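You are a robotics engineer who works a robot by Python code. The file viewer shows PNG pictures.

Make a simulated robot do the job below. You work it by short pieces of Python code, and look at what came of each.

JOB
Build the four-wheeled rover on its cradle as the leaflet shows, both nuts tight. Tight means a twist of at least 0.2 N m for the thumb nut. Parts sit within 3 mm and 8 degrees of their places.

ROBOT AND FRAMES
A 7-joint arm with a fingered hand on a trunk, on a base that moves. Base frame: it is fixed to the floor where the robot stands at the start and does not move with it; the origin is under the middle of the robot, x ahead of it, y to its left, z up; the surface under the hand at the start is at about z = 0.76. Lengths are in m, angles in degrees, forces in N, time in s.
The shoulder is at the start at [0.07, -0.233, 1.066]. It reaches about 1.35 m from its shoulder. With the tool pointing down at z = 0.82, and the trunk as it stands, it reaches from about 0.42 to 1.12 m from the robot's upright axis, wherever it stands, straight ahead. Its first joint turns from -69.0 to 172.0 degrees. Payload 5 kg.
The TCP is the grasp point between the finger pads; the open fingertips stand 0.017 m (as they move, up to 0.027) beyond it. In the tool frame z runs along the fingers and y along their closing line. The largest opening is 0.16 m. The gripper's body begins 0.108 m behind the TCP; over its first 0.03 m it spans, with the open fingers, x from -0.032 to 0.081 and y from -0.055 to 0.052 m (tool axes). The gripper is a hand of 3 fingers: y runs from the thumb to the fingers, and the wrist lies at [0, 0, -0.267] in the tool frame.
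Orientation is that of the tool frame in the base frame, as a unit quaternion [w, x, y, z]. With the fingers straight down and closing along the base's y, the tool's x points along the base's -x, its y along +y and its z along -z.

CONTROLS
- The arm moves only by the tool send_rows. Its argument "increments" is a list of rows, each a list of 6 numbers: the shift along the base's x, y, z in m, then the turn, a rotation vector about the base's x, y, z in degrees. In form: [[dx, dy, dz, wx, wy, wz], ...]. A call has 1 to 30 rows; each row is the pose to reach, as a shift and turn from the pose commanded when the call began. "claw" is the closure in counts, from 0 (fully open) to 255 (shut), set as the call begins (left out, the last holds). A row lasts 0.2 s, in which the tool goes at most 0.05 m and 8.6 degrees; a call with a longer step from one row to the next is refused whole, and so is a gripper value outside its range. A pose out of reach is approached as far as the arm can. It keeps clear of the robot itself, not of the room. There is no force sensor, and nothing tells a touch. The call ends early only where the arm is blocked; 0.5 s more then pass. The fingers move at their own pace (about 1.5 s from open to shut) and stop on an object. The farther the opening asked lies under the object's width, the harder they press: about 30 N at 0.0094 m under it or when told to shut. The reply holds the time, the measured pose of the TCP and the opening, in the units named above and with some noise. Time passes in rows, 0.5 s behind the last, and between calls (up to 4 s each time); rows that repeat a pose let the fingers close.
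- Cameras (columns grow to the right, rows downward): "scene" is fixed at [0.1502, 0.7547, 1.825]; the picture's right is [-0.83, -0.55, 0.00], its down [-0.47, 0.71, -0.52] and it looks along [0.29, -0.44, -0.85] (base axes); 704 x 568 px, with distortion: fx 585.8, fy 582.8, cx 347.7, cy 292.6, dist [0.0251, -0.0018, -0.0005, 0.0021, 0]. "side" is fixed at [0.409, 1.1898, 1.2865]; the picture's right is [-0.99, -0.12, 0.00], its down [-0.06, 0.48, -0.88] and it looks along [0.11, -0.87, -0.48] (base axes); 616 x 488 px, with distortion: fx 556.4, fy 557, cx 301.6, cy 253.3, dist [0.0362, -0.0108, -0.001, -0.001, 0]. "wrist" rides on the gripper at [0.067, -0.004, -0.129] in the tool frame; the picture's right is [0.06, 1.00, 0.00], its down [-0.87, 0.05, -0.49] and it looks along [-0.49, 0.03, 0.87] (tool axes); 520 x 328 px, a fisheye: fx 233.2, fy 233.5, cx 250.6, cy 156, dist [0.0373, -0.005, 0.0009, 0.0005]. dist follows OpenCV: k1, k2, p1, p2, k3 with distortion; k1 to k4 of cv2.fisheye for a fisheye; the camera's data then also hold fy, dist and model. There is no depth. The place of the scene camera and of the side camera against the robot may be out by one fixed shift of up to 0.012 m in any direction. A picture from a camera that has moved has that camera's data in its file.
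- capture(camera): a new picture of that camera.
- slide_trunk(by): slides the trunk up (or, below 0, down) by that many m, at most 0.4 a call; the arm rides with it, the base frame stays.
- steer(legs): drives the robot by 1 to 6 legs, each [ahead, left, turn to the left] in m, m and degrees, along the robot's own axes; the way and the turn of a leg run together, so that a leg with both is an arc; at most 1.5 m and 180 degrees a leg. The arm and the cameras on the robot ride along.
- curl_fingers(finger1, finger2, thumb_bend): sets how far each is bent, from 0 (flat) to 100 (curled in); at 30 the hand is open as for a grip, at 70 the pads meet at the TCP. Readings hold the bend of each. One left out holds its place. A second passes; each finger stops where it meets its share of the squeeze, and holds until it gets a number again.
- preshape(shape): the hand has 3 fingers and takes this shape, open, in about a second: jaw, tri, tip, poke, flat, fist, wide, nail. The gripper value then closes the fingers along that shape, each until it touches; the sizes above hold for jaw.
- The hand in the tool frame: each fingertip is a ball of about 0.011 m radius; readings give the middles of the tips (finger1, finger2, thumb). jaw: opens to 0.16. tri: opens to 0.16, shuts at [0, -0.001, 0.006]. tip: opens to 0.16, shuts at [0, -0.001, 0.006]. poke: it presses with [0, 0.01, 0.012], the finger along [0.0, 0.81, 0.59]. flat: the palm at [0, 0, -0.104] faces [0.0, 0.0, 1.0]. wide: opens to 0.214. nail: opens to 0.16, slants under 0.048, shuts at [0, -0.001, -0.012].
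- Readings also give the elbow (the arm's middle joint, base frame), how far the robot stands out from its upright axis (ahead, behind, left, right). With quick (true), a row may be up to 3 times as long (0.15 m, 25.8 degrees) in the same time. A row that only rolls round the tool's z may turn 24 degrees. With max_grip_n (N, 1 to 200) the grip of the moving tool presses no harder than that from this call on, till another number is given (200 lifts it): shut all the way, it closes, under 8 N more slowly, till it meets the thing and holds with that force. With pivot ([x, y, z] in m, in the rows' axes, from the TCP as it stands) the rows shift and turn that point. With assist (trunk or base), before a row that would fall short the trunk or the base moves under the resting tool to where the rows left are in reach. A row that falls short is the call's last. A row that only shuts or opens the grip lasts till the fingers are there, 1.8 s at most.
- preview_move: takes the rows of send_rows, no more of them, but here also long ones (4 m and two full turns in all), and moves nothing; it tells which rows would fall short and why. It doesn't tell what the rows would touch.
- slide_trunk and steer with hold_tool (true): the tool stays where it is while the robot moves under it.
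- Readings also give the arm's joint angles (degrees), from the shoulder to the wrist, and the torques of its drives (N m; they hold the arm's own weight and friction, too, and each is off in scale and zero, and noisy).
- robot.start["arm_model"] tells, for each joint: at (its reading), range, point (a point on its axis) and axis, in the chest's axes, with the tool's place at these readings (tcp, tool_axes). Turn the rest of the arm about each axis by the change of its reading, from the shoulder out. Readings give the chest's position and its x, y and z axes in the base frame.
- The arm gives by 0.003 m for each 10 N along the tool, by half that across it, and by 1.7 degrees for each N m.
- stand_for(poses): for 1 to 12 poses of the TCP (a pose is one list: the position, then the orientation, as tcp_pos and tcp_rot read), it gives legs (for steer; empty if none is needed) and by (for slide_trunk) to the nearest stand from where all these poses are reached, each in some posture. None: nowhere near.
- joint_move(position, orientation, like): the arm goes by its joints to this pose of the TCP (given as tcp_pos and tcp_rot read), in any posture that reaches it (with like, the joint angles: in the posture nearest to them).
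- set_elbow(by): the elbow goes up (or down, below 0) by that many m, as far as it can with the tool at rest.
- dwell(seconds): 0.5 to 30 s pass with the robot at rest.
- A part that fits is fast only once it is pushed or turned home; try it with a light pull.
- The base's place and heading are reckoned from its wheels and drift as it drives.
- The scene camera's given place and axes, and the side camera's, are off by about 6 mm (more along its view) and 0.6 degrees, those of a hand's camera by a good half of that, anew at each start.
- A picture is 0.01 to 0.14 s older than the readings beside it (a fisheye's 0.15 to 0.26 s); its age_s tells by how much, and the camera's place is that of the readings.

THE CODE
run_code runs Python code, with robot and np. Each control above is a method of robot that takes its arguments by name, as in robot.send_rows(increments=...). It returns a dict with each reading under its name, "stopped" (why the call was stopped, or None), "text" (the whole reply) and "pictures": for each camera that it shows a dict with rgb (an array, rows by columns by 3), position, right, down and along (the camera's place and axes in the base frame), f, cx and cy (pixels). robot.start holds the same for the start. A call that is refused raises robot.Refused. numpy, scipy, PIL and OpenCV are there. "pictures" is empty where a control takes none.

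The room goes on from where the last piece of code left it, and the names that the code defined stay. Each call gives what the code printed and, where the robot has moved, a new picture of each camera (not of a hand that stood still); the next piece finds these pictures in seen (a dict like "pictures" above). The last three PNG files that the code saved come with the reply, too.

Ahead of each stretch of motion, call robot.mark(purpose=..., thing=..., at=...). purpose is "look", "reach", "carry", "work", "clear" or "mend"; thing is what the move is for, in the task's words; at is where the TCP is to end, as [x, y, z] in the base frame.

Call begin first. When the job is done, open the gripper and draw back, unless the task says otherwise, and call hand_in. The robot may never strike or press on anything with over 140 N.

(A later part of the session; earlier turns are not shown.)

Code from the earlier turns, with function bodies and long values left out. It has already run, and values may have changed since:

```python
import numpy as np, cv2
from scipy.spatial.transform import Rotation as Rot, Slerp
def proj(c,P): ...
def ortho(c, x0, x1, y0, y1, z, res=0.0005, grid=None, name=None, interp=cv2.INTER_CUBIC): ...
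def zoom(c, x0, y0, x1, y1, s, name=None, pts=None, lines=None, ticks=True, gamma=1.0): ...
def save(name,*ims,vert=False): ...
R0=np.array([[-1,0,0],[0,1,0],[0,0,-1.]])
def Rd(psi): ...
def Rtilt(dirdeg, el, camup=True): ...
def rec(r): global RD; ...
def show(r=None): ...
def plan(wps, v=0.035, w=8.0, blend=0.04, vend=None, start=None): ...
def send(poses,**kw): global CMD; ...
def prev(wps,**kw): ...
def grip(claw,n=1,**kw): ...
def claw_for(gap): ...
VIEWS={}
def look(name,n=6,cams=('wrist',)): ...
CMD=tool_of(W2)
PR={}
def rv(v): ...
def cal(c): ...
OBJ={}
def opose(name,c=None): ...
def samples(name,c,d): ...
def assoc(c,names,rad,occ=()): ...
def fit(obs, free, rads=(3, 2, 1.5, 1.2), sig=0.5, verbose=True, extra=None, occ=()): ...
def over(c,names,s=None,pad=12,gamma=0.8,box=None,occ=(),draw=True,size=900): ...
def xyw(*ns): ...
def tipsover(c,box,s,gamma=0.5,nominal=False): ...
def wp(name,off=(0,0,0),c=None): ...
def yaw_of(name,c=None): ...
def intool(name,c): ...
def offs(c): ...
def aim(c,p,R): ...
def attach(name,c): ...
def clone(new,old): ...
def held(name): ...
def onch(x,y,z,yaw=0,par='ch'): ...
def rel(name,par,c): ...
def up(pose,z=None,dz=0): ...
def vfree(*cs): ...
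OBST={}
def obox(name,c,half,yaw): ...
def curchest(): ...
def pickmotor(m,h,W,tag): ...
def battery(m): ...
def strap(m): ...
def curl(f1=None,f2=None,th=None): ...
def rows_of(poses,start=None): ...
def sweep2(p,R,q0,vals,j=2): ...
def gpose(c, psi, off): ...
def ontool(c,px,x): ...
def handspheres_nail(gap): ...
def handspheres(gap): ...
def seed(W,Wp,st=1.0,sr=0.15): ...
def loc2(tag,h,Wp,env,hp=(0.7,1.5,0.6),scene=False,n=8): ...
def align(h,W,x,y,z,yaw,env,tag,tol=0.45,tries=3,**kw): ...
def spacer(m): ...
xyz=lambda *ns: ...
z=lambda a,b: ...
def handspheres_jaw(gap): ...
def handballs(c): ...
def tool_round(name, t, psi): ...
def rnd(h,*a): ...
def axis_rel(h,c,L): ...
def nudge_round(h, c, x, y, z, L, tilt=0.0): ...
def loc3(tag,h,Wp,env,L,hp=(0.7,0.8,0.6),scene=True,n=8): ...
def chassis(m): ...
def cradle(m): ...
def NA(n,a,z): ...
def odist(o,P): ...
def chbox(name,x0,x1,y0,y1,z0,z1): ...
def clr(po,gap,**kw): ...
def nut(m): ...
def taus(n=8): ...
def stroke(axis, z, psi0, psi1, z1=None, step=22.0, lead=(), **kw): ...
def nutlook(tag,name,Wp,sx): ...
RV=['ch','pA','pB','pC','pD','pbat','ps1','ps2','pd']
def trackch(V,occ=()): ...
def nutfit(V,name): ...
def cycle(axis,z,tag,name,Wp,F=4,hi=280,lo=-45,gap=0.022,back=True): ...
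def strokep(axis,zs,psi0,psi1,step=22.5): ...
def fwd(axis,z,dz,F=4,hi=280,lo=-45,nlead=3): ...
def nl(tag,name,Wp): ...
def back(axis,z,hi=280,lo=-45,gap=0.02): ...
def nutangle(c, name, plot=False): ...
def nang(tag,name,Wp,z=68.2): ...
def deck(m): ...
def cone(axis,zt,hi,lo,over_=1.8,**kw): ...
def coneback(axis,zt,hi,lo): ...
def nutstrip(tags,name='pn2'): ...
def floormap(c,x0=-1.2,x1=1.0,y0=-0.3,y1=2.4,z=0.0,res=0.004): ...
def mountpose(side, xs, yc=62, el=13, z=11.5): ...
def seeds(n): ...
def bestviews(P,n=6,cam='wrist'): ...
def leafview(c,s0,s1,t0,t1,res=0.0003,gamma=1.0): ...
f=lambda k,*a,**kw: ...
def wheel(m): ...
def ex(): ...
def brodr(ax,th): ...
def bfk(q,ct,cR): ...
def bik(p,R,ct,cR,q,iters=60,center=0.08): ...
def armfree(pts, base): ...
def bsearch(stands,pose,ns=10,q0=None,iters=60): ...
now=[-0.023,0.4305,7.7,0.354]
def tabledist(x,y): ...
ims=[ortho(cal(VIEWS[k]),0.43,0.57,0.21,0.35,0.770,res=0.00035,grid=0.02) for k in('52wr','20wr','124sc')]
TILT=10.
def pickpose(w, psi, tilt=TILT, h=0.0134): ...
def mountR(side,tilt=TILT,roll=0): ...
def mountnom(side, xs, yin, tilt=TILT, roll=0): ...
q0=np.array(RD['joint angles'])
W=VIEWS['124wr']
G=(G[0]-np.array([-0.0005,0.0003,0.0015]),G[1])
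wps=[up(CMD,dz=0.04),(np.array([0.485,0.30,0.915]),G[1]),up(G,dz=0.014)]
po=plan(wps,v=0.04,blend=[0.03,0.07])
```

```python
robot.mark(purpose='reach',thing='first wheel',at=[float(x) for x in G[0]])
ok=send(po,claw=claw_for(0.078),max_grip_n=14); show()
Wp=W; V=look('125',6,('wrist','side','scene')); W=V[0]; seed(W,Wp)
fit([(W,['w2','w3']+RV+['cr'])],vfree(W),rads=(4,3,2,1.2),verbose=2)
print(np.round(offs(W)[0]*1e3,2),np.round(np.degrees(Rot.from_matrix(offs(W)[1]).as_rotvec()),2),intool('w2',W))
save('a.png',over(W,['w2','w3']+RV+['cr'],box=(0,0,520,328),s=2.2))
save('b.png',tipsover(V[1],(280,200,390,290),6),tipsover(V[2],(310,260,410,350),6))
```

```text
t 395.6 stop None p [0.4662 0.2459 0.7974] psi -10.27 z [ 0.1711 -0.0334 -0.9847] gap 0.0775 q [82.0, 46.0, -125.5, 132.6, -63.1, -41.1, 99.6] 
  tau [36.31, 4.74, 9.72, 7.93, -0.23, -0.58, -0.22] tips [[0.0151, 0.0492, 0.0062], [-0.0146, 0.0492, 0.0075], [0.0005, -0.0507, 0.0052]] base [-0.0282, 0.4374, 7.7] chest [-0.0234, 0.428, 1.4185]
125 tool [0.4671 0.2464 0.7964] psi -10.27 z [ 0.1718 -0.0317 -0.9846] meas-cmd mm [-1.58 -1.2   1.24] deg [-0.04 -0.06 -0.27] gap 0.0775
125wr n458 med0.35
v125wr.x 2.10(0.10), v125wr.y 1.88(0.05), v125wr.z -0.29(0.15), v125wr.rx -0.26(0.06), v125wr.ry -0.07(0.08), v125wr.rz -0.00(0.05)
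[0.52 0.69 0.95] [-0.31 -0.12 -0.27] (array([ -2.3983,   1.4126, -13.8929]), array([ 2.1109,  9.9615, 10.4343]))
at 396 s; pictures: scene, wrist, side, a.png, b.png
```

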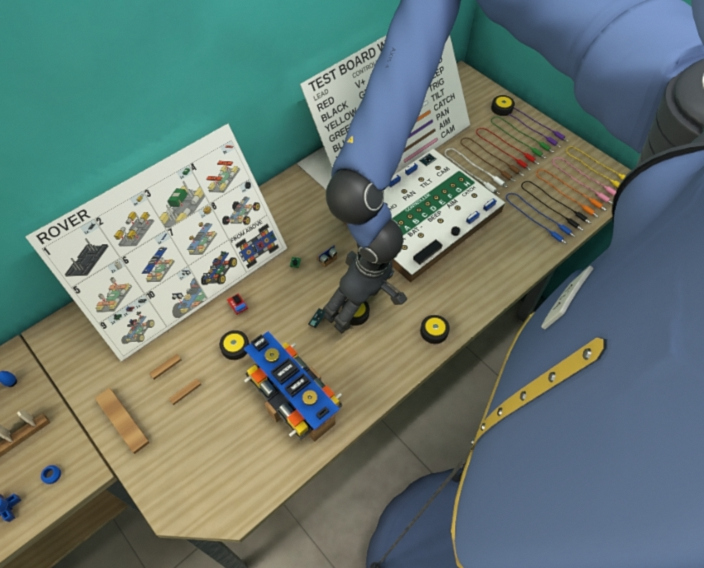

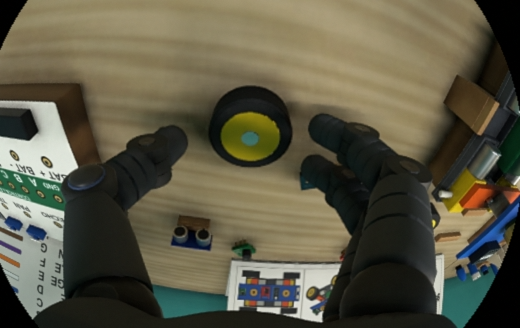

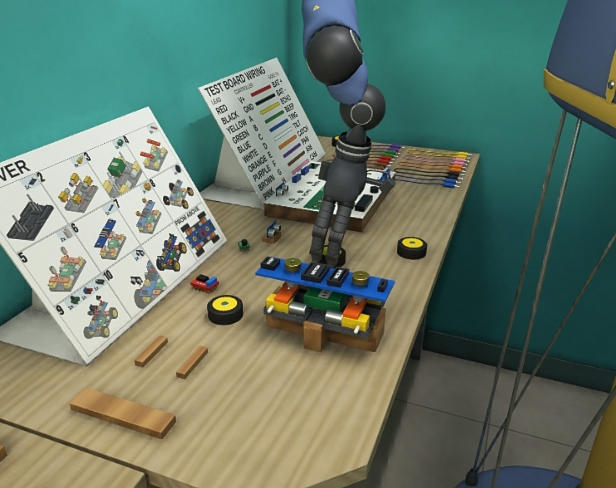

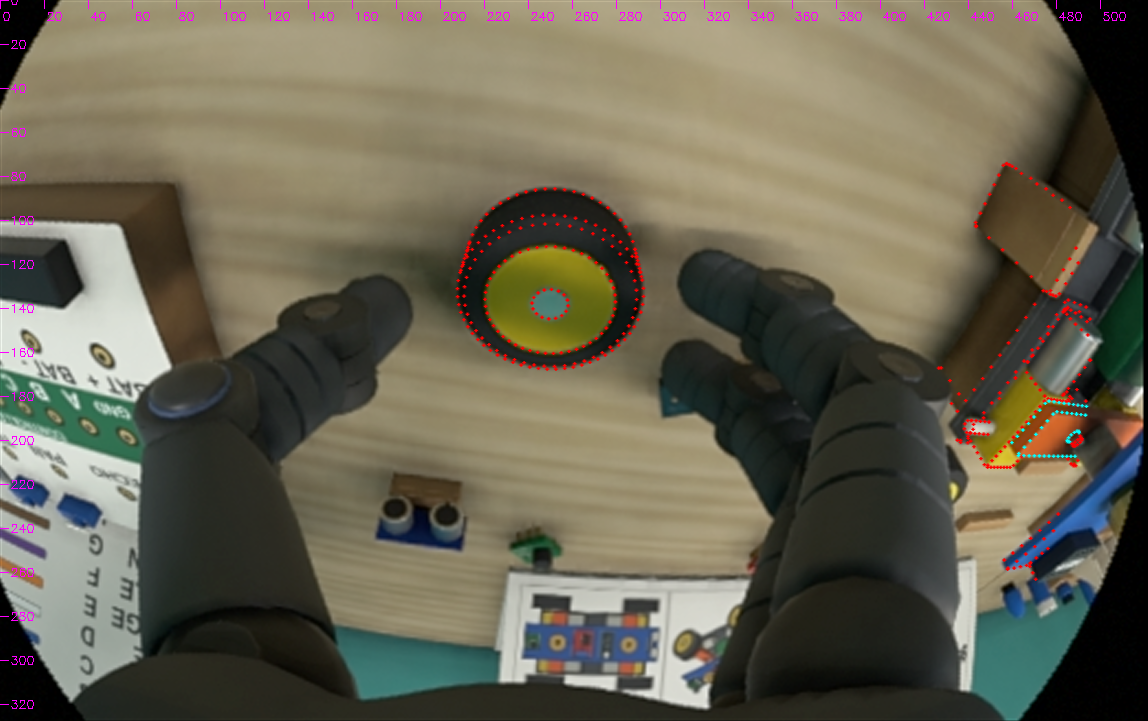

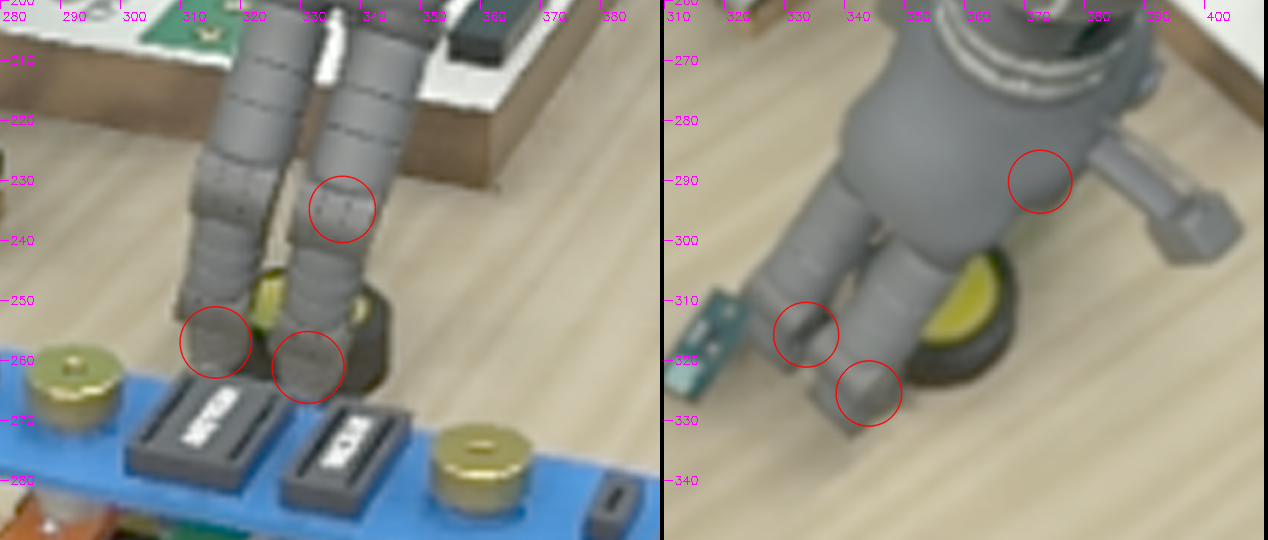

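```python
G=aim(W,*pickpose('w2',-10)); print(np.round((G[0]-CMD[0])*1e3,2))
po=plan([G],v=0.01); send(po+[G]); grip(255,1,max_grip_n=14); show()
Wp=W; V=look('126',6,('wrist','side','scene')); W=V[0]; seed(W,Wp)
fit([(W,RV+['cr'])],vfree(W),rads=(3,2,1.2),verbose=2,occ=['w2'])
clone('hw','w2'); 
fit([(W,['hw']+RV+['cr'])],vfree(W)+rnd('hw',2,2,0.7),rads=(4,3,2,1.2),verbose=2)
print(np.round(offs(W)[0]*1e3,2),intool('hw',W))
save('a.png',over(W,['hw'],box=(150,50,370,220),s=5,gamma=0.6))
```

```text
[ -1.02  -0.39 -13.45]
t 398.4 stop None p [0.4652 0.246  0.7822] psi -9.79 z [ 0.1693 -0.0305 -0.9851] gap 0.0487 q [80.6, 46.1, -125.5, 131.4, -61.7, -42.0, 97.4] 
  tau [36.75, 4.17, 10.59, 7.95, -0.41, -0.42, -0.19] tips [[0.0148, 0.0351, 0.0067], [-0.015, 0.0358, 0.0064], [0.0, -0.034, 0.0049]] base [-0.0282, 0.4374, 7.7] chest [-0.0234, 0.428, 1.4185]
126 tool [0.467  0.2473 0.7816] psi -9.75 z [ 0.1723 -0.0305 -0.9846] meas-cmd mm [-0.63  0.06 -0.1 ] deg [-0.37 -0.19 -0.02] gap 0.0487
126wr n165 med0.31
v126wr.x 0.68(0.36), v126wr.y 0.15(0.34), v126wr.z 0.83(0.35), v126wr.rx 0.05(0.11), v126wr.ry 0.00(0.10), v126wr.rz -0.01(0.11)
126wr n342 med0.31
v126wr.x 0.75(0.35), v126wr.y 0.23(0.33), v126wr.z 0.73(0.32), v126wr.rx 0.06(0.10), v126wr.ry -0.01(0.10), v126wr.rz -0.01(0.10), hw.x 468.65(0.38), hw.y 248.79(0.33), hw.z 782.13(0.36), hw.rx -0.61(0.33), hw.ry 0.55(0.26)
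[0.12 0.29 0.64] (array([ 0.6151,  1.4378, -0.3179]), array([ 1.1078, 10.4794,  9.9197]))
at 398 s; pictures: scene, wrist, side, a.png
```

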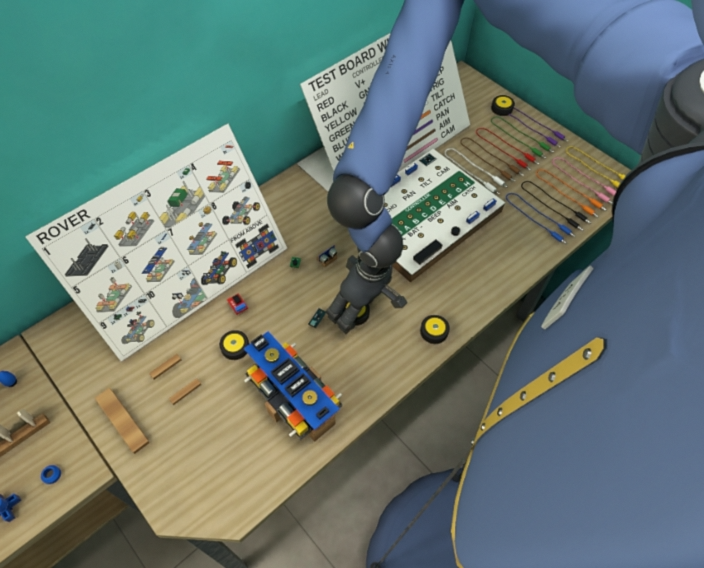

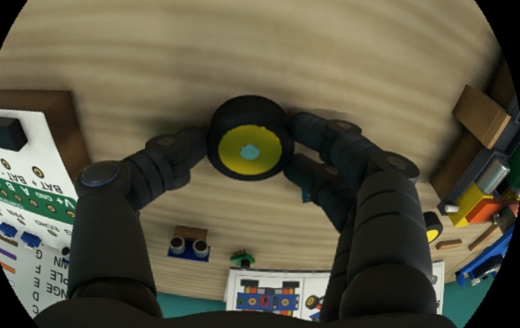

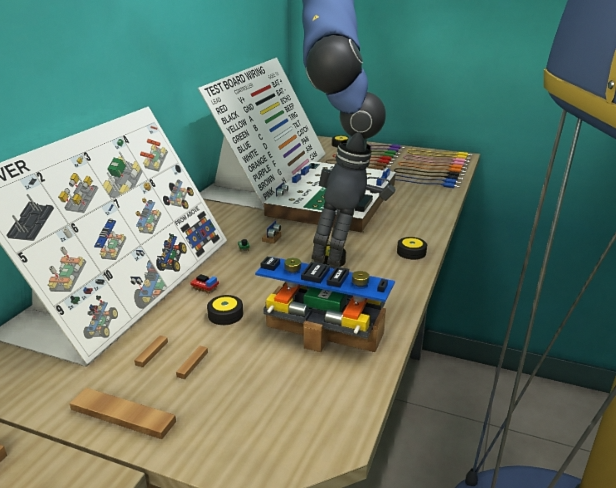

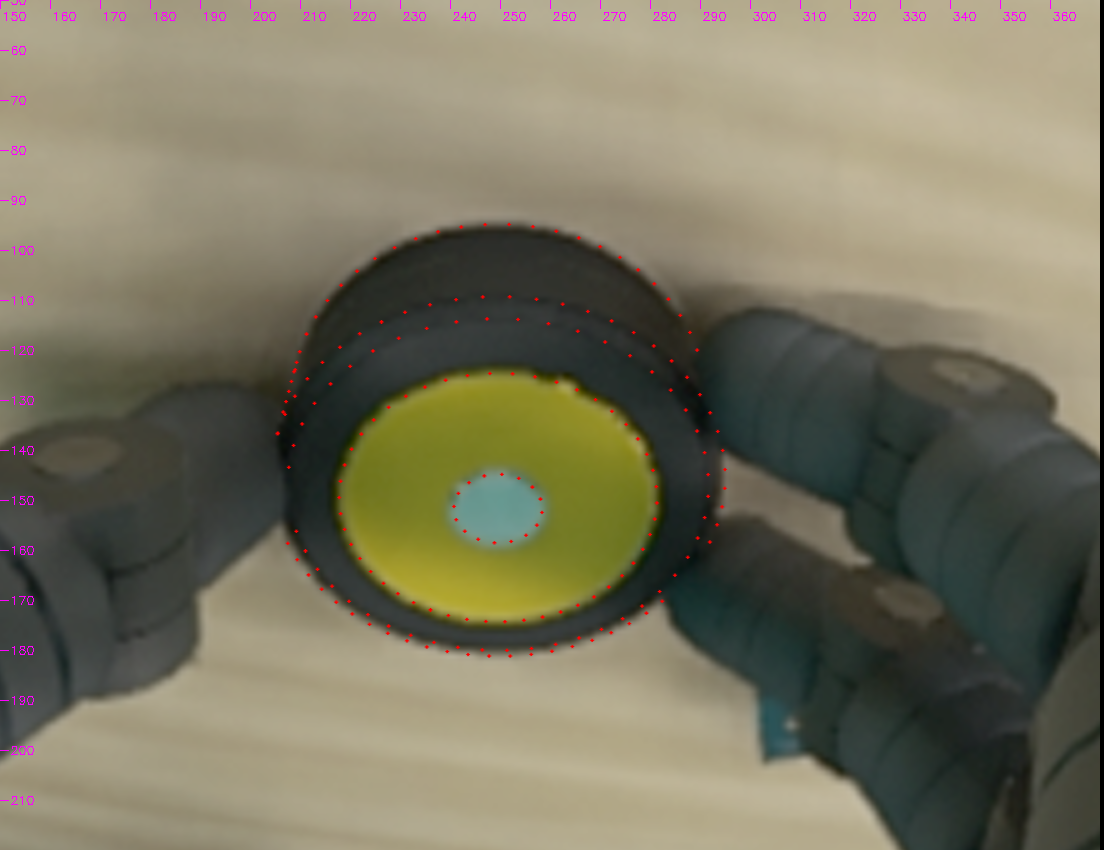

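```python
attach('hw',W); print(held('hw'))
OBST.pop('w2',None)
SH={}
for n in('pA','pB','pC','pD'):
    L=(PR['m.gl']+PR['m.cl'])/2
    for sg in(1,-1):
        P=wp(n,(L-PR['m.sx'],sg*(PR['m.w']+PR['m.sl']),PR['m.h']/2)); t,R=opose('ch'); c_=R.T@(P-t)*1e3
        if abs(c_[1])>50: SH[(int(np.sign(c_[1])),int(np.sign(c_[0])))]=(n,sg); print(n,OBJ[n],np.round(c_,2),np.round(rel(n,'ch',None)[1],2))
print({k:round(v,2) for k,v in PR.items() if k.startswith('m.')})
def shaft(side,end,out=0):
    # point on the shaft's axis, out mm beyond its tip, and the outward direction
    n,sg=SH[(side,end)]; L=(PR['m.gl']+PR['m.cl'])/2
    return wp(n,(L-PR['m.sx'],sg*(PR['m.w']+PR['m.sl']+out),PR['m.h']/2)),opose(n)[1][:,1]*sg
def tool_wheel(h,P,a,roll=0):
    # tool pose that puts the held wheel's inner face at P, its yellow side along a, the closing line level
    th,Rh=held(h); th=R0.T@th; z=R0.T@Rh[:,2]       # in the tool frame
    y=np.array([0,1.,0]); y=y-z*(y@z); y/=np.linalg.norm(y); A=np.c_[np.cross(y,z),y,z]
    Y=np.cross(a,[0,0,1.]); Y/=np.linalg.norm(Y)
    B=np.c_[np.cross(Y,a),Y,a]; R=B@A.T
    if R[2,0]<0: B=np.c_[np.cross(-Y,a),-Y,a]; R=B@A.T
    R=rv(a*roll)@R
    return P+a*PR['w.h']*1e-3-R@th,R
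M=tool_wheel('hw',*shaft(-1,1,60)); print(M, mountnom(-1,68,119.4))
```

```text
(array([ 0.0006,  0.0014, -0.0003]), array([[ 0.9686, -0.1688,  0.1825],
       [ 0.1694,  0.9855,  0.0123],
       [-0.1819,  0.019 ,  0.9831]]))
pA {'model': 'motorL', 'parent': 'ch'} [68.34 59.29 11.31] [-0.09 -0.04  0.26]
pB {'model': 'motorL', 'parent': 'ch'} [-67.75 -59.09  11.64] [  0.08  -0.01 179.51]
pC {'model': 'motorR', 'parent': 'ch'} [ 68.58 -59.53  11.61] [-0.03 -0.02 -0.36]
pD {'model': 'motorR', 'parent': 'ch'} [-67.41  59.4   11.58] [  0.05   0.06 179.22]
{'m.gl': 36.31, 'm.cl': 25.65, 'm.w': 9.27, 'm.h': 20.31, 'm.r': 9.22, 'm.sx': 10.51, 'm.sl': 13.77, 'm.sr': 2.34}
(array([0.4895, 0.3191, 0.8159]), array([[ 0.0516,  0.9594,  0.2772],
       [ 0.1756, -0.282 ,  0.9432],
       [ 0.9831,  0.    , -0.183 ]])) (array([0.4888, 0.3188, 0.8162]), array([[ 0.0459,  0.9645,  0.2602],
       [ 0.1675, -0.2642,  0.9498],
       [ 0.9848,  0.    , -0.1736]]))
at 398 s; pictures: none, as the robot has not moved
```

```python
def qpath(po,q0=None,ch=None,pr=True,every=1):
    q=np.array(RD['joint angles'] if q0 is None else q0,float); ch=ch or curchest(); out=[]
    for i,(p,R) in enumerate(po):
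        qn,e,m,pts=bik(p[None],R[None],ch[0][None],ch[1][None],q[None],iters=12,center=0.03); fr=armfree(pts,np.array([ch[0]]))[0]
        if pr and (i%every==0 or i==len(po)-1): print(i,np.round(p,3),np.round(qn[0]),'dq %.0f e %.4f m %.0f free %.3f'%(np.abs(qn[0]-q).max(),e[0],m[0],fr),'elb',np.round(pts[0,3],2))
        q=qn[0]; out.append(q)
    return out
def slerp(Ra,Rb,t): return Slerp([0,1],Rot.from_matrix([Ra,Rb]))(t).as_matrix()
M=tool_wheel('hw',*shaft(-1,1,55)); M=aim(W,*M)
wps=[up(CMD,dz=0.03),(np.array([0.475,0.275,0.85]),slerp(CMD[1],M[1],0.5)),up(M,dz=0.012)]
po=plan(wps,v=0.035,w=7.5,blend=[0.02,0.04]); qpath(po); clr(po,0.05,lim=0.04); print(prev(wps,v=0.035,w=7.5,blend=[0.02,0.04]))
```

```text
0 [0.468 0.247 0.795] [  81.   47. -124.  132.  -62.  -41.   96.] dq 2 e 0.0000 m 12 free 0.197 elb [ 0.52 -0.12  1.33]
1 [0.469 0.251 0.814] [  82.   49. -122.  133.  -63.  -38.   97.] dq 3 e 0.0000 m 11 free 0.202 elb [ 0.51 -0.14  1.34]
2 [0.469 0.253 0.818] [  81.   54. -119.  132.  -58.  -33.   94.] dq 5 e 0.0000 m 12 free 0.222 elb [ 0.48 -0.17  1.34]
3 [0.47  0.255 0.823] [  79.   58. -117.  131.  -54.  -28.   93.] dq 5 e 0.0000 m 13 free 0.243 elb [ 0.45 -0.2   1.34]
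4 [0.471 0.258 0.827] [  78.   62. -114.  131.  -51.  -22.   92.] dq 5 e 0.0000 m 13 free 0.238 elb [ 0.42 -0.22  1.34]
5 [0.472 0.262 0.832] [  76.   65. -112.  129.  -47.  -17.   92.] dq 5 e 0.0000 m 15 free 0.214 elb [ 0.4  -0.24  1.34]
6 [0.472 0.265 0.836] [  74.   67. -110.  128.  -44.  -12.   93.] dq 5 e 0.0000 m 16 free 0.194 elb [ 0.38 -0.26  1.34]
7 [0.474 0.269 0.839] [  71.   69. -108.  127.  -40.   -7.   94.] dq 5 e 0.0000 m 17 free 0.177 elb [ 0.36 -0.27  1.33]
8 [0.475 0.274 0.841] [  68.   71. -107.  126.  -35.   -2.   96.] dq 5 e 0.0000 m 18 free 0.164 elb [ 0.34 -0.28  1.33]
9 [0.476 0.278 0.842] [  65.   73. -106.  124.  -31.    2.   99.] dq 5 e 0.0000 m 20 free 0.153 elb [ 0.32 -0.29  1.33]
10 [0.478 0.283 0.843] [  62.   74. -104.  123.  -26.    6.  101.] dq 5 e 0.0000 m 21 free 0.145 elb [ 0.31 -0.29  1.32]
11 [0.479 0.288 0.842] [  59.   74. -103.  121.  -20.   10.  104.] dq 5 e 0.0000 m 23 free 0.140 elb [ 0.3  -0.29  1.31]
12 [0.481 0.293 0.841] [  55.   74. -103.  120.  -14.   14.  108.] dq 6 e 0.0000 m 24 free 0.136 elb [ 0.29 -0.3   1.3 ]
13 [0.483 0.299 0.839] [  51.   74. -102.  119.   -8.   17.  112.] dq 6 e 0.0000 m 25 free 0.130 elb [ 0.29 -0.3   1.29]
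14 [0.485 0.305 0.836] [  47.   73. -101.  117.   -1.   19.  116.] dq 7 e 0.0000 m 27 free 0.107 elb [ 0.28 -0.29  1.28]
15 [0.487 0.311 0.833] [  43.   72. -100.  116.    5.   21.  121.] dq 7 e 0.0000 m 28 free 0.084 elb [ 0.28 -0.29  1.26]
16 [0.488 0.317 0.831] [ 38.  71. -98. 114.  12.  23. 126.] dq 7 e 0.0000 m 30 free 0.062 elb [ 0.27 -0.29  1.24]
17 [0.49  0.322 0.828] [ 34.  70. -97. 113.  18.  24. 130.] dq 5 e 0.0000 m 31 free 0.045 elb [ 0.27 -0.28  1.23]
18 [0.491 0.323 0.828] [ 33.  69. -96. 113.  19.  24. 131.] dq 2 e 0.0000 m 31 free 0.039 elb [ 0.27 -0.28  1.22]
19 [0.491 0.324 0.827] [ 32.  69. -95. 113.  19.  24. 131.] dq 1 e 0.0000 m 31 free 0.038 elb [ 0.26 -0.28  1.22]
20 [0.491 0.324 0.827] [ 31.  69. -94. 113.  19.  24. 131.] dq 1 e 0.0000 m 31 free 0.037 elb [ 0.26 -0.28  1.22]
{'board': (36.8, 20, 46), 'mcu': (22.5, 0, 12)} rows 21 ik err 0.0000 margin (11.1, 1, array([  80.,   50., -120.,  133.,  -64.,  -38.,   97.])) q end [ 24.  69. -85. 113.  15.  24. 130.]
every row is in reach
fingertips at the last pose, as now bent (base frame): [[0.525, 0.322, 0.843], [0.524, 0.317, 0.813], [0.457, 0.338, 0.828]]
at 398 s; pictures: scene, wrist, side
```

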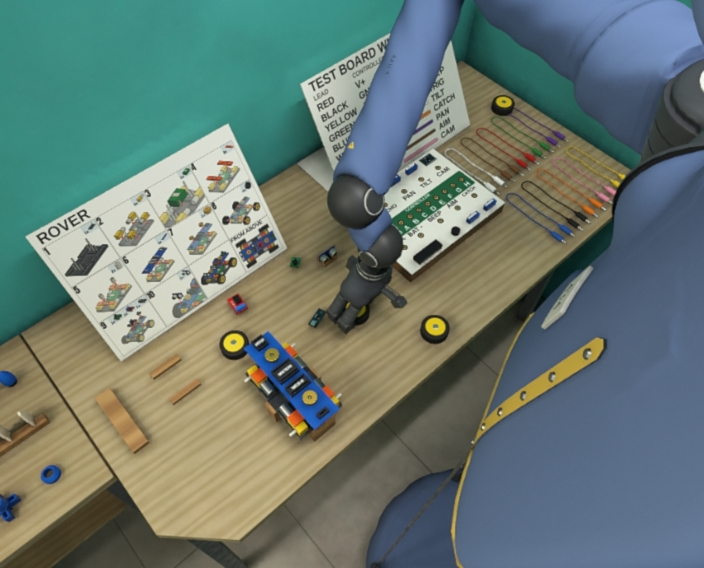

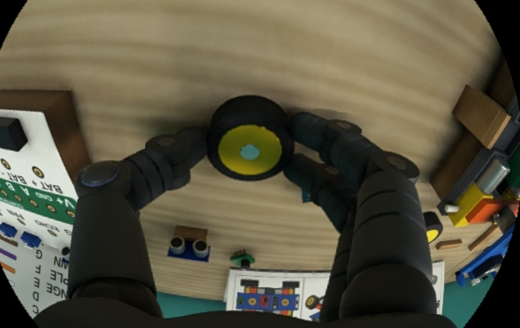

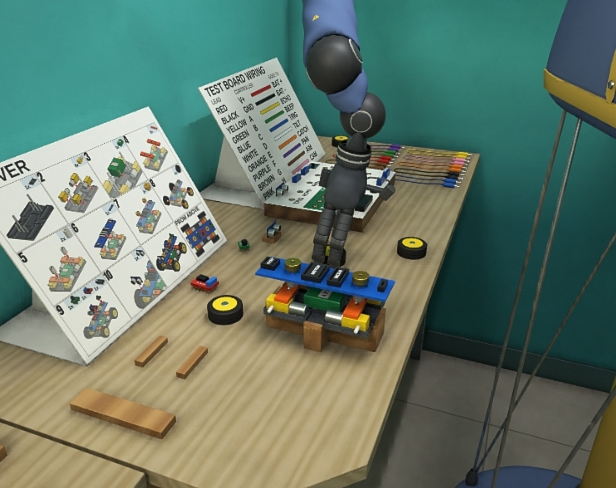

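```python
save('a.png',zoom(VIEWS['124si'],285,160,405,240,5,gamma=0.8),zoom(VIEWS['124sc'],380,190,510,290,4.5,gamma=0.8))
for z_ in(0.79,):
    save('b.png',ortho(cal(VIEWS['124sc']),0.3,0.65,-0.25,0.15,z_,res=0.0007,grid=0.05),ortho(cal(VIEWS['124si']),0.3,0.65,-0.25,0.15,z_,res=0.0007,grid=0.05))
```

```text
at 398 s; pictures: a.png, b.png
```

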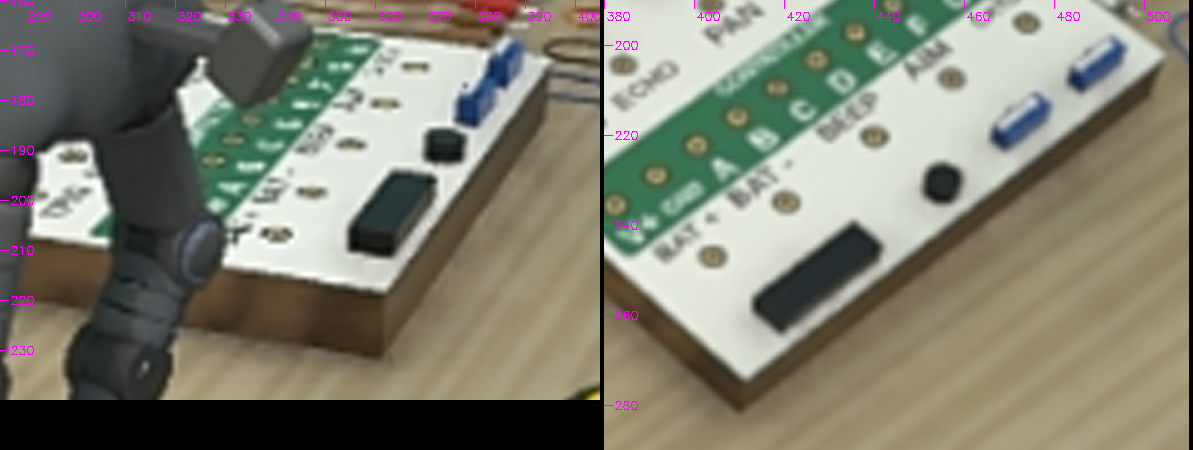

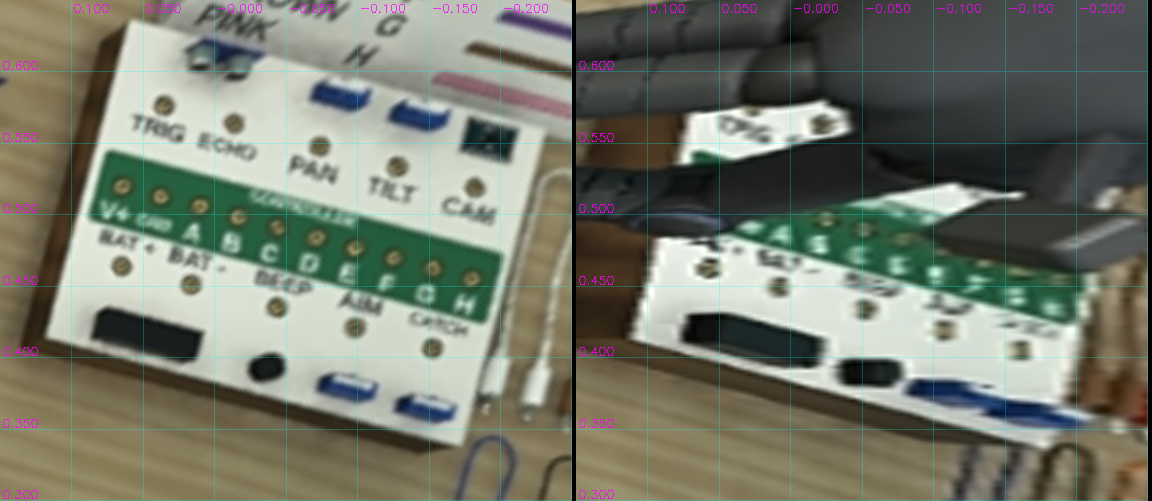

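```python
obox('board',[0.488,-0.049,0.781],[0.11,0.145,0.021],-15)
M=aim(W,*tool_wheel('hw',*shaft(-1,1,70))); Mf=aim(W,*tool_wheel('hw',*shaft(-1,1,-7.3)))
wps=[up(CMD,dz=0.03),(np.array([0.474,0.272,0.848]),slerp(CMD[1],M[1],0.55)),up(M,dz=0.001)]
po=plan(wps,v=0.035,w=7.5,blend=[0.02,0.04]); clr(po,0.05,lim=0.04)
robot.mark(purpose='carry',thing='first wheel',at=[float(x) for x in Mf[0]])
ok=send(po); show(); print(RD['elbow'])
Wp=W; V=look('127',8,('wrist','side','scene')); W=V[0]; seed(W,Wp)
save('a.png',over(W,['hw']+RV+['cr'],box=(0,0,520,328),s=2.3))
```

```text
{'board': (17.2, 20, 45), 'mcu': (16.0, 20, 12)} rows 21 ik err 0.0000 margin (11.1, 1, array([  80.,   50., -120.,  133.,  -64.,  -38.,   97.])) q end [ 23.  70. -85. 112.  16.  26. 130.]
t 402.7 stop None p [0.4864 0.3072 0.8165] psi -106.25 z [ 0.2741  0.9434 -0.1867] gap 0.0483 q [45.7, 68.6, -114.4, 112.3, 27.9, 23.9, 133.8] 
  tau [20.5, 24.82, 8.17, 10.15, 2.28, 1.21, -0.29] tips [[0.0148, 0.0351, 0.0067], [-0.015, 0.0358, 0.0064], [0.0, -0.034, 0.0049]] base [-0.0282, 0.4374, 7.7] chest [-0.0244, 0.4265, 1.4202]
[0.3013, -0.2729, 1.2474]
127 tool [0.4858 0.3081 0.816 ] psi -106.36 z [ 0.2757  0.943  -0.1862] meas-cmd mm [-0.9  -1.05 -0.3 ] deg [-0.41  0.16 -0.01] gap 0.0483
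at 403 s; pictures: scene, wrist, side, a.png
```

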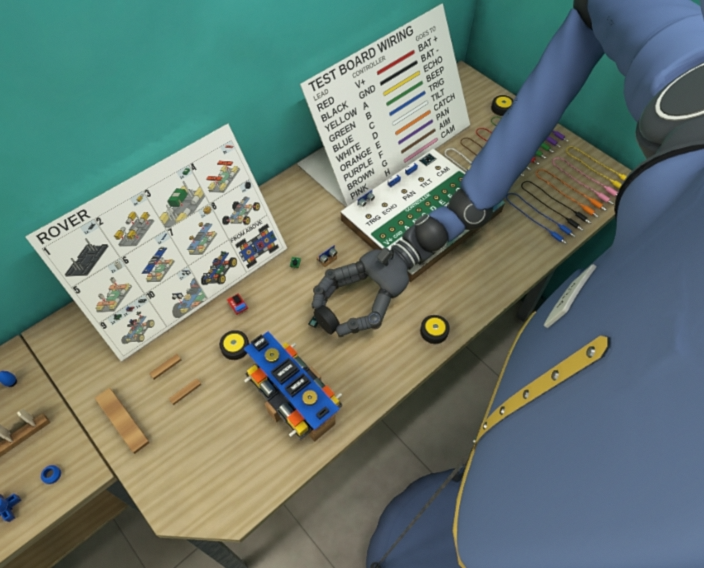

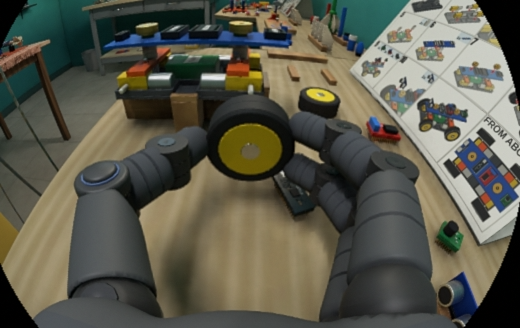

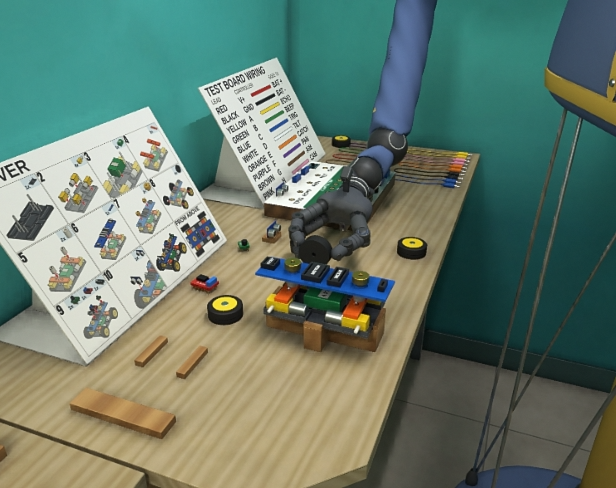

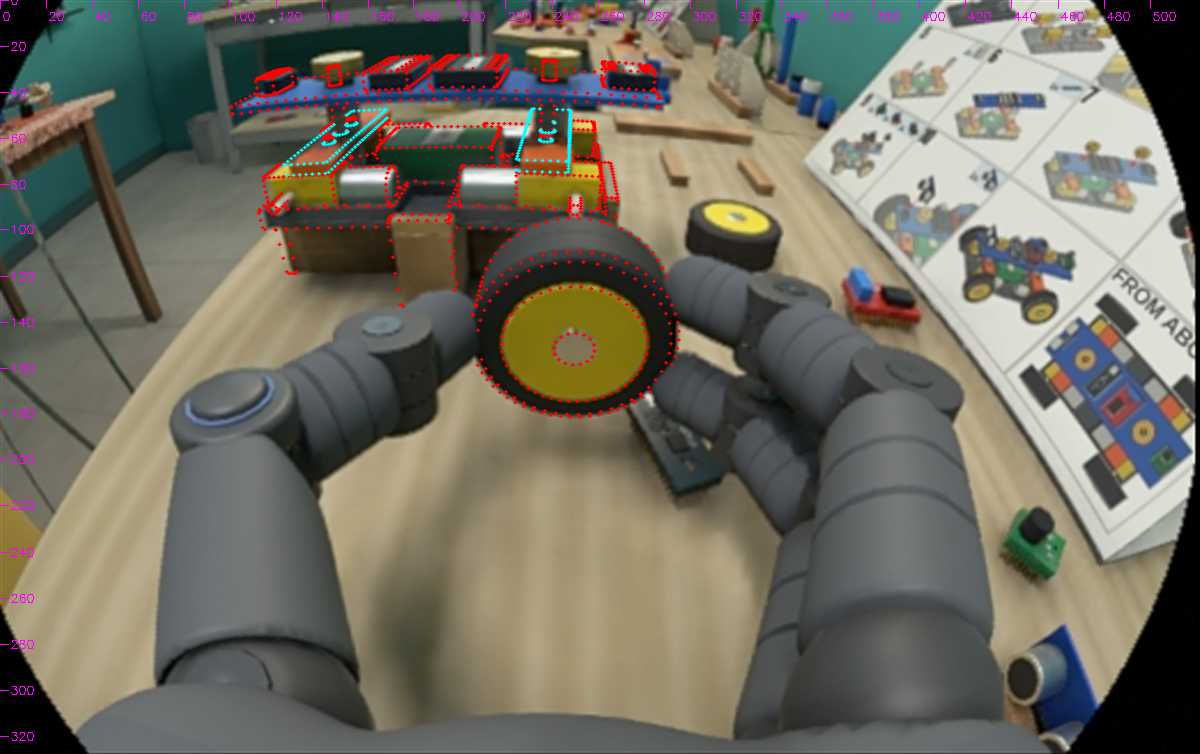

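```python
def wrel(h,c,side,end):
    # the held wheel's inner face against the shaft's tip, in chassis axes (mm), and its axis error (deg about x, z)
    t,R=opose(h,c); P,a=shaft(side,end); Q=opose('ch')[1]; b=t-R[:,2]*PR['w.h']*1e-3
    z=Q.T@R[:,2]; a_=Q.T@a
    return np.round(Q.T@(b-P)*1e3,2),np.round(np.degrees(np.cross(a_,z))[[0,2]],2)
E2=['cr','ch','pA','pB','pC','pD','pbat','ps1','ps2','pp1','pp2','pd','pn1','pn2']
print(RV)
fit([(W,E2+['w1'])],vfree(W),rads=(3,2,1.2),verbose=2,occ=['hw'])
fit([(W,E2+['w1','hw'])]+[(c,['hw']) for c in V[1:]],vfree(W)+rnd('hw',0.7,1.0),rads=(2,1.2,1.0),verbose=2,occ=E2)
print(wrel('hw',W,-1,1),np.round(offs(W)[0]*1e3,2))
save('a.png',over(W,['hw']+E2,box=(90,10,330,190),s=5))
save('b.png',over(V[1],['hw'],pad=10,size=400,gamma=0.45,draw=False),over(V[1],['hw'],pad=10,size=400,gamma=0.45,occ=E2),over(V[2],['hw'],pad=10,size=400,gamma=0.45))
```

```text
['ch', 'pA', 'pB', 'pC', 'pD', 'pbat', 'ps1', 'ps2', 'pd']
127wr n1471 med0.32
v127wr.x 0.33(0.20), v127wr.y 0.49(0.18), v127wr.z 2.47(0.19), v127wr.rx -0.10(0.07), v127wr.ry -0.12(0.03), v127wr.rz 0.47(0.07)
127wr n1666 med0.30 | 127si n70 med0.45 | 127sc n71 med0.58
v127wr.x 0.27(0.19), v127wr.y 0.68(0.18), v127wr.z 2.39(0.18), v127wr.rx -0.09(0.07), v127wr.ry -0.12(0.03), v127wr.rz 0.44(0.06), hw.x 0.13(0.10), hw.y 1.53(0.05), hw.z -0.54(0.20), hw.rx -0.73(0.28), hw.ry 8.99(0.23)
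(array([ -1.08, -70.52,   2.27]), array([-1.76,  0.49])) [-0.63 -0.37  2.1 ]
at 403 s; pictures: a.png, b.png
```

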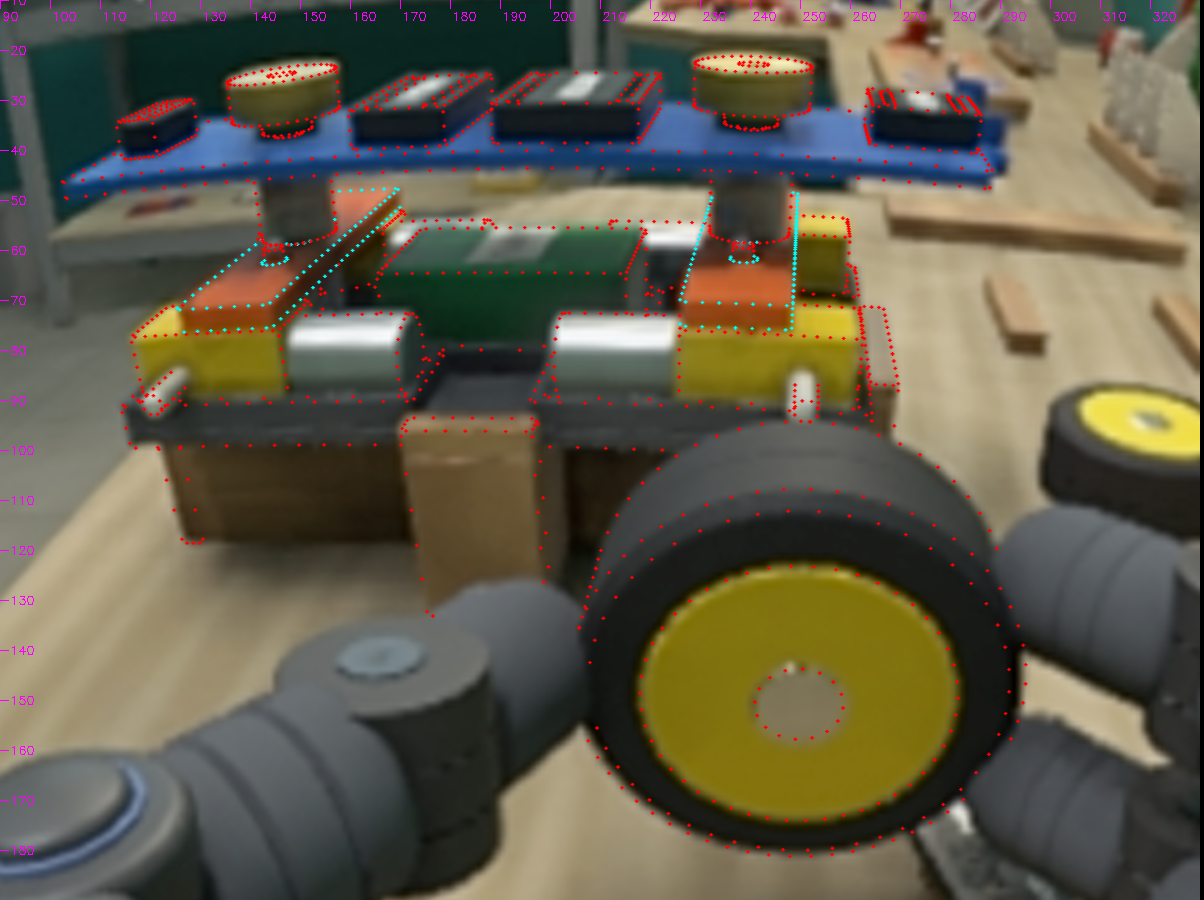

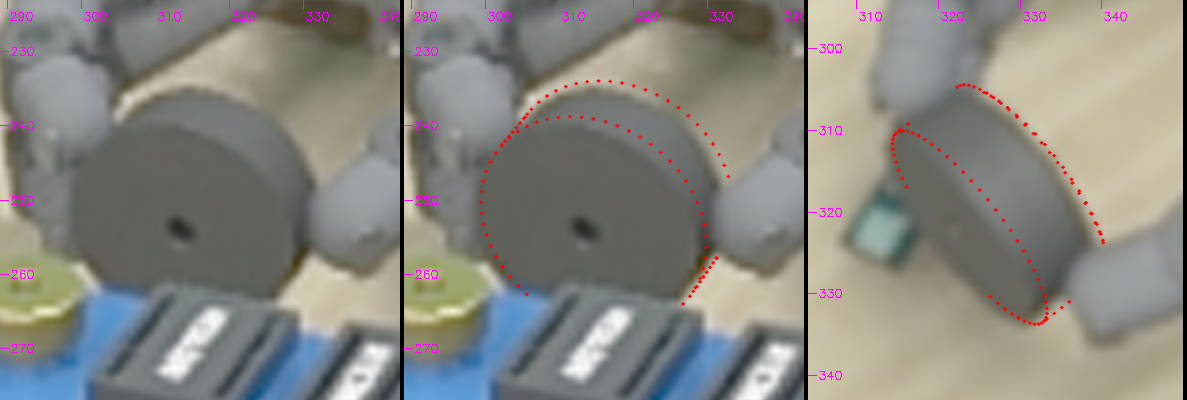

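```python
def resid(c,names,rad=2,occ=()):
    # the shift in pixels that best lays each model on the picture
    d=cal(c); out={}
    for n,idx,q,nrm,w in assoc(c,names,rad,occ):
        if len(idx)<8: continue
        r=((q-proj(d,samples(n,c,d)[0][idx]))*nrm).sum(1); x=np.zeros(2)
        for k in range(6):
            ww=w**2/(1+((r-nrm@x)/0.5)**2); H=nrm.T@(nrm*ww[:,None])+1e-3*np.eye(2); x=np.linalg.solve(H,nrm.T@(ww*r))
        out[n]=(np.round(x,2).tolist(),len(idx))
    return out
for c in V: print(c['name'],resid(c,E2+['w1','w3','hw']))
save('a.png',over(V[1],E2+['hw'],box=(245,225,405,360),s=7,gamma=0.7))
```

```text
127wr {'cr': ([-0.16, -0.2], 81), 'ch': ([-0.05, -0.26], 154), 'pA': ([-0.17, -0.2], 35), 'pB': ([0.02, -0.21], 83), 'pC': ([-0.77, -0.35], 75), 'pD': ([0.21, 0.05], 30), 'pbat': ([0.0, -0.22], 68), 'ps1': ([0.11, 0.06], 99), 'ps2': ([0.32, -0.04], 93), 'pp1': ([0.38, 0.78], 29), 'pp2': ([-0.09, -0.04], 29), 'pd': ([0.08, 0.14], 454), 'pn1': ([0.17, -0.08], 89), 'pn2': ([-0.03, -0.04], 88), 'w1': ([0.09, 0.06], 208), 'hw': ([-0.0, 0.01], 194)}
127si {'cr': ([0.04, -0.08], 137), 'ch': ([0.21, -0.15], 177), 'pA': ([0.24, -0.14], 98), 'pB': ([-0.11, -0.52], 9), 'pD': ([0.1, -0.05], 91), 'pbat': ([-0.11, 0.21], 48), 'ps1': ([-0.08, -0.21], 63), 'ps2': ([0.25, 0.06], 62), 'pp1': ([-0.46, 0.35], 21), 'pp2': ([0.0, 0.31], 19), 'pd': ([0.02, 0.02], 459), 'pn1': ([0.17, -0.01], 80), 'pn2': ([0.02, 0.18], 79), 'w1': ([-0.04, 0.09], 220), 'w3': ([0.0, 0.14], 220), 'hw': ([-1.04, 0.98], 84)}
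127sc {'cr': ([0.07, -0.04], 119), 'ch': ([0.33, -0.27], 163), 'pA': ([-0.03, -0.18], 120), 'pB': ([-0.09, 0.0], 43), 'pC': ([0.32, -0.16], 48), 'pD': ([0.03, -0.08], 109), 'ps1': ([-0.3, 0.02], 49), 'ps2': ([-0.21, 0.05], 48), 'pd': ([-0.17, 0.16], 489), 'pn1': ([0.04, 0.01], 76), 'pn2': ([-0.05, 0.16], 76), 'w1': ([0.06, 0.02], 209), 'w3': ([0.1, -0.25], 219), 'hw': ([-1.1, -0.25], 92)}
at 403 s; pictures: a.png
```

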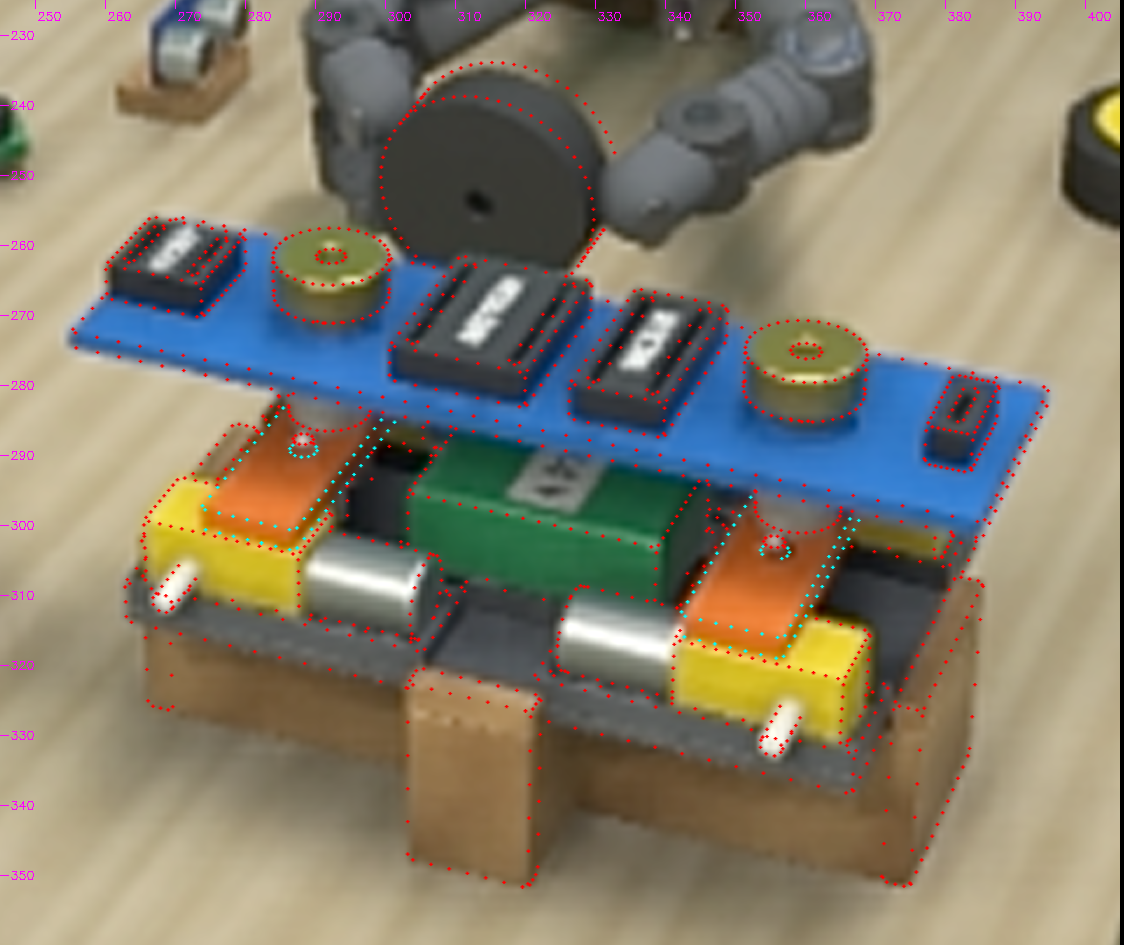

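```python
t,R=opose('hw',W); b=t-R[:,2]*PR['w.h']*1e-3
for c in V[1:]: print(c['name'],proj(cal(c),b))
ims=[zoom(V[1],303,244,323,264,24,gamma=0.4,pts=[b]),zoom(V[2],312,312,332,332,24,gamma=0.4,pts=[b])]
save('a.png',*ims)
c=V[1]; g=c['rgb'][248:260,307:320].astype(float).mean(2); print(np.round(g).astype(int))
save('b.png',zoom(W,220,60,275,100,11,gamma=1.0),over(W,['pC'],box=(220,60,275,100),s=11,gamma=1.0,occ=E2+['hw']))
```

```text
127si [314.1992 253.5371]
127sc [323.2709 322.1833]
[[29 29 30 30 30 29 29 29 29 30 30 30 30]
 [29 29 29 30 30 29 30 29 30 30 29 30 30]
 [29 29 29 29 29 29 29 30 30 30 29 29 30]
 [29 29 29 29 30 29 29 29 30 30 29 29 29]
 [29 29 29 29 29 24 22 29 30 29 29 29 29]
 [29 29 29 29 26 11  6 16 26 30 30 29 29]
 [29 28 29 29 27 11  5  7 16 29 29 29 29]
 [29 28 29 29 29 26 16 11 16 28 29 29 29]
 [29 29 28 28 29 32 42 32 27 29 29 29 29]
 [29 29 28 28 29 29 31 30 29 29 29 29 29]
 [29 29 28 29 29 28 29 29 29 29 29 29 29]
 [29 29 29 29 28 28 29 29 29 29 29 29 29]]
at 403 s; pictures: a.png, b.png
```

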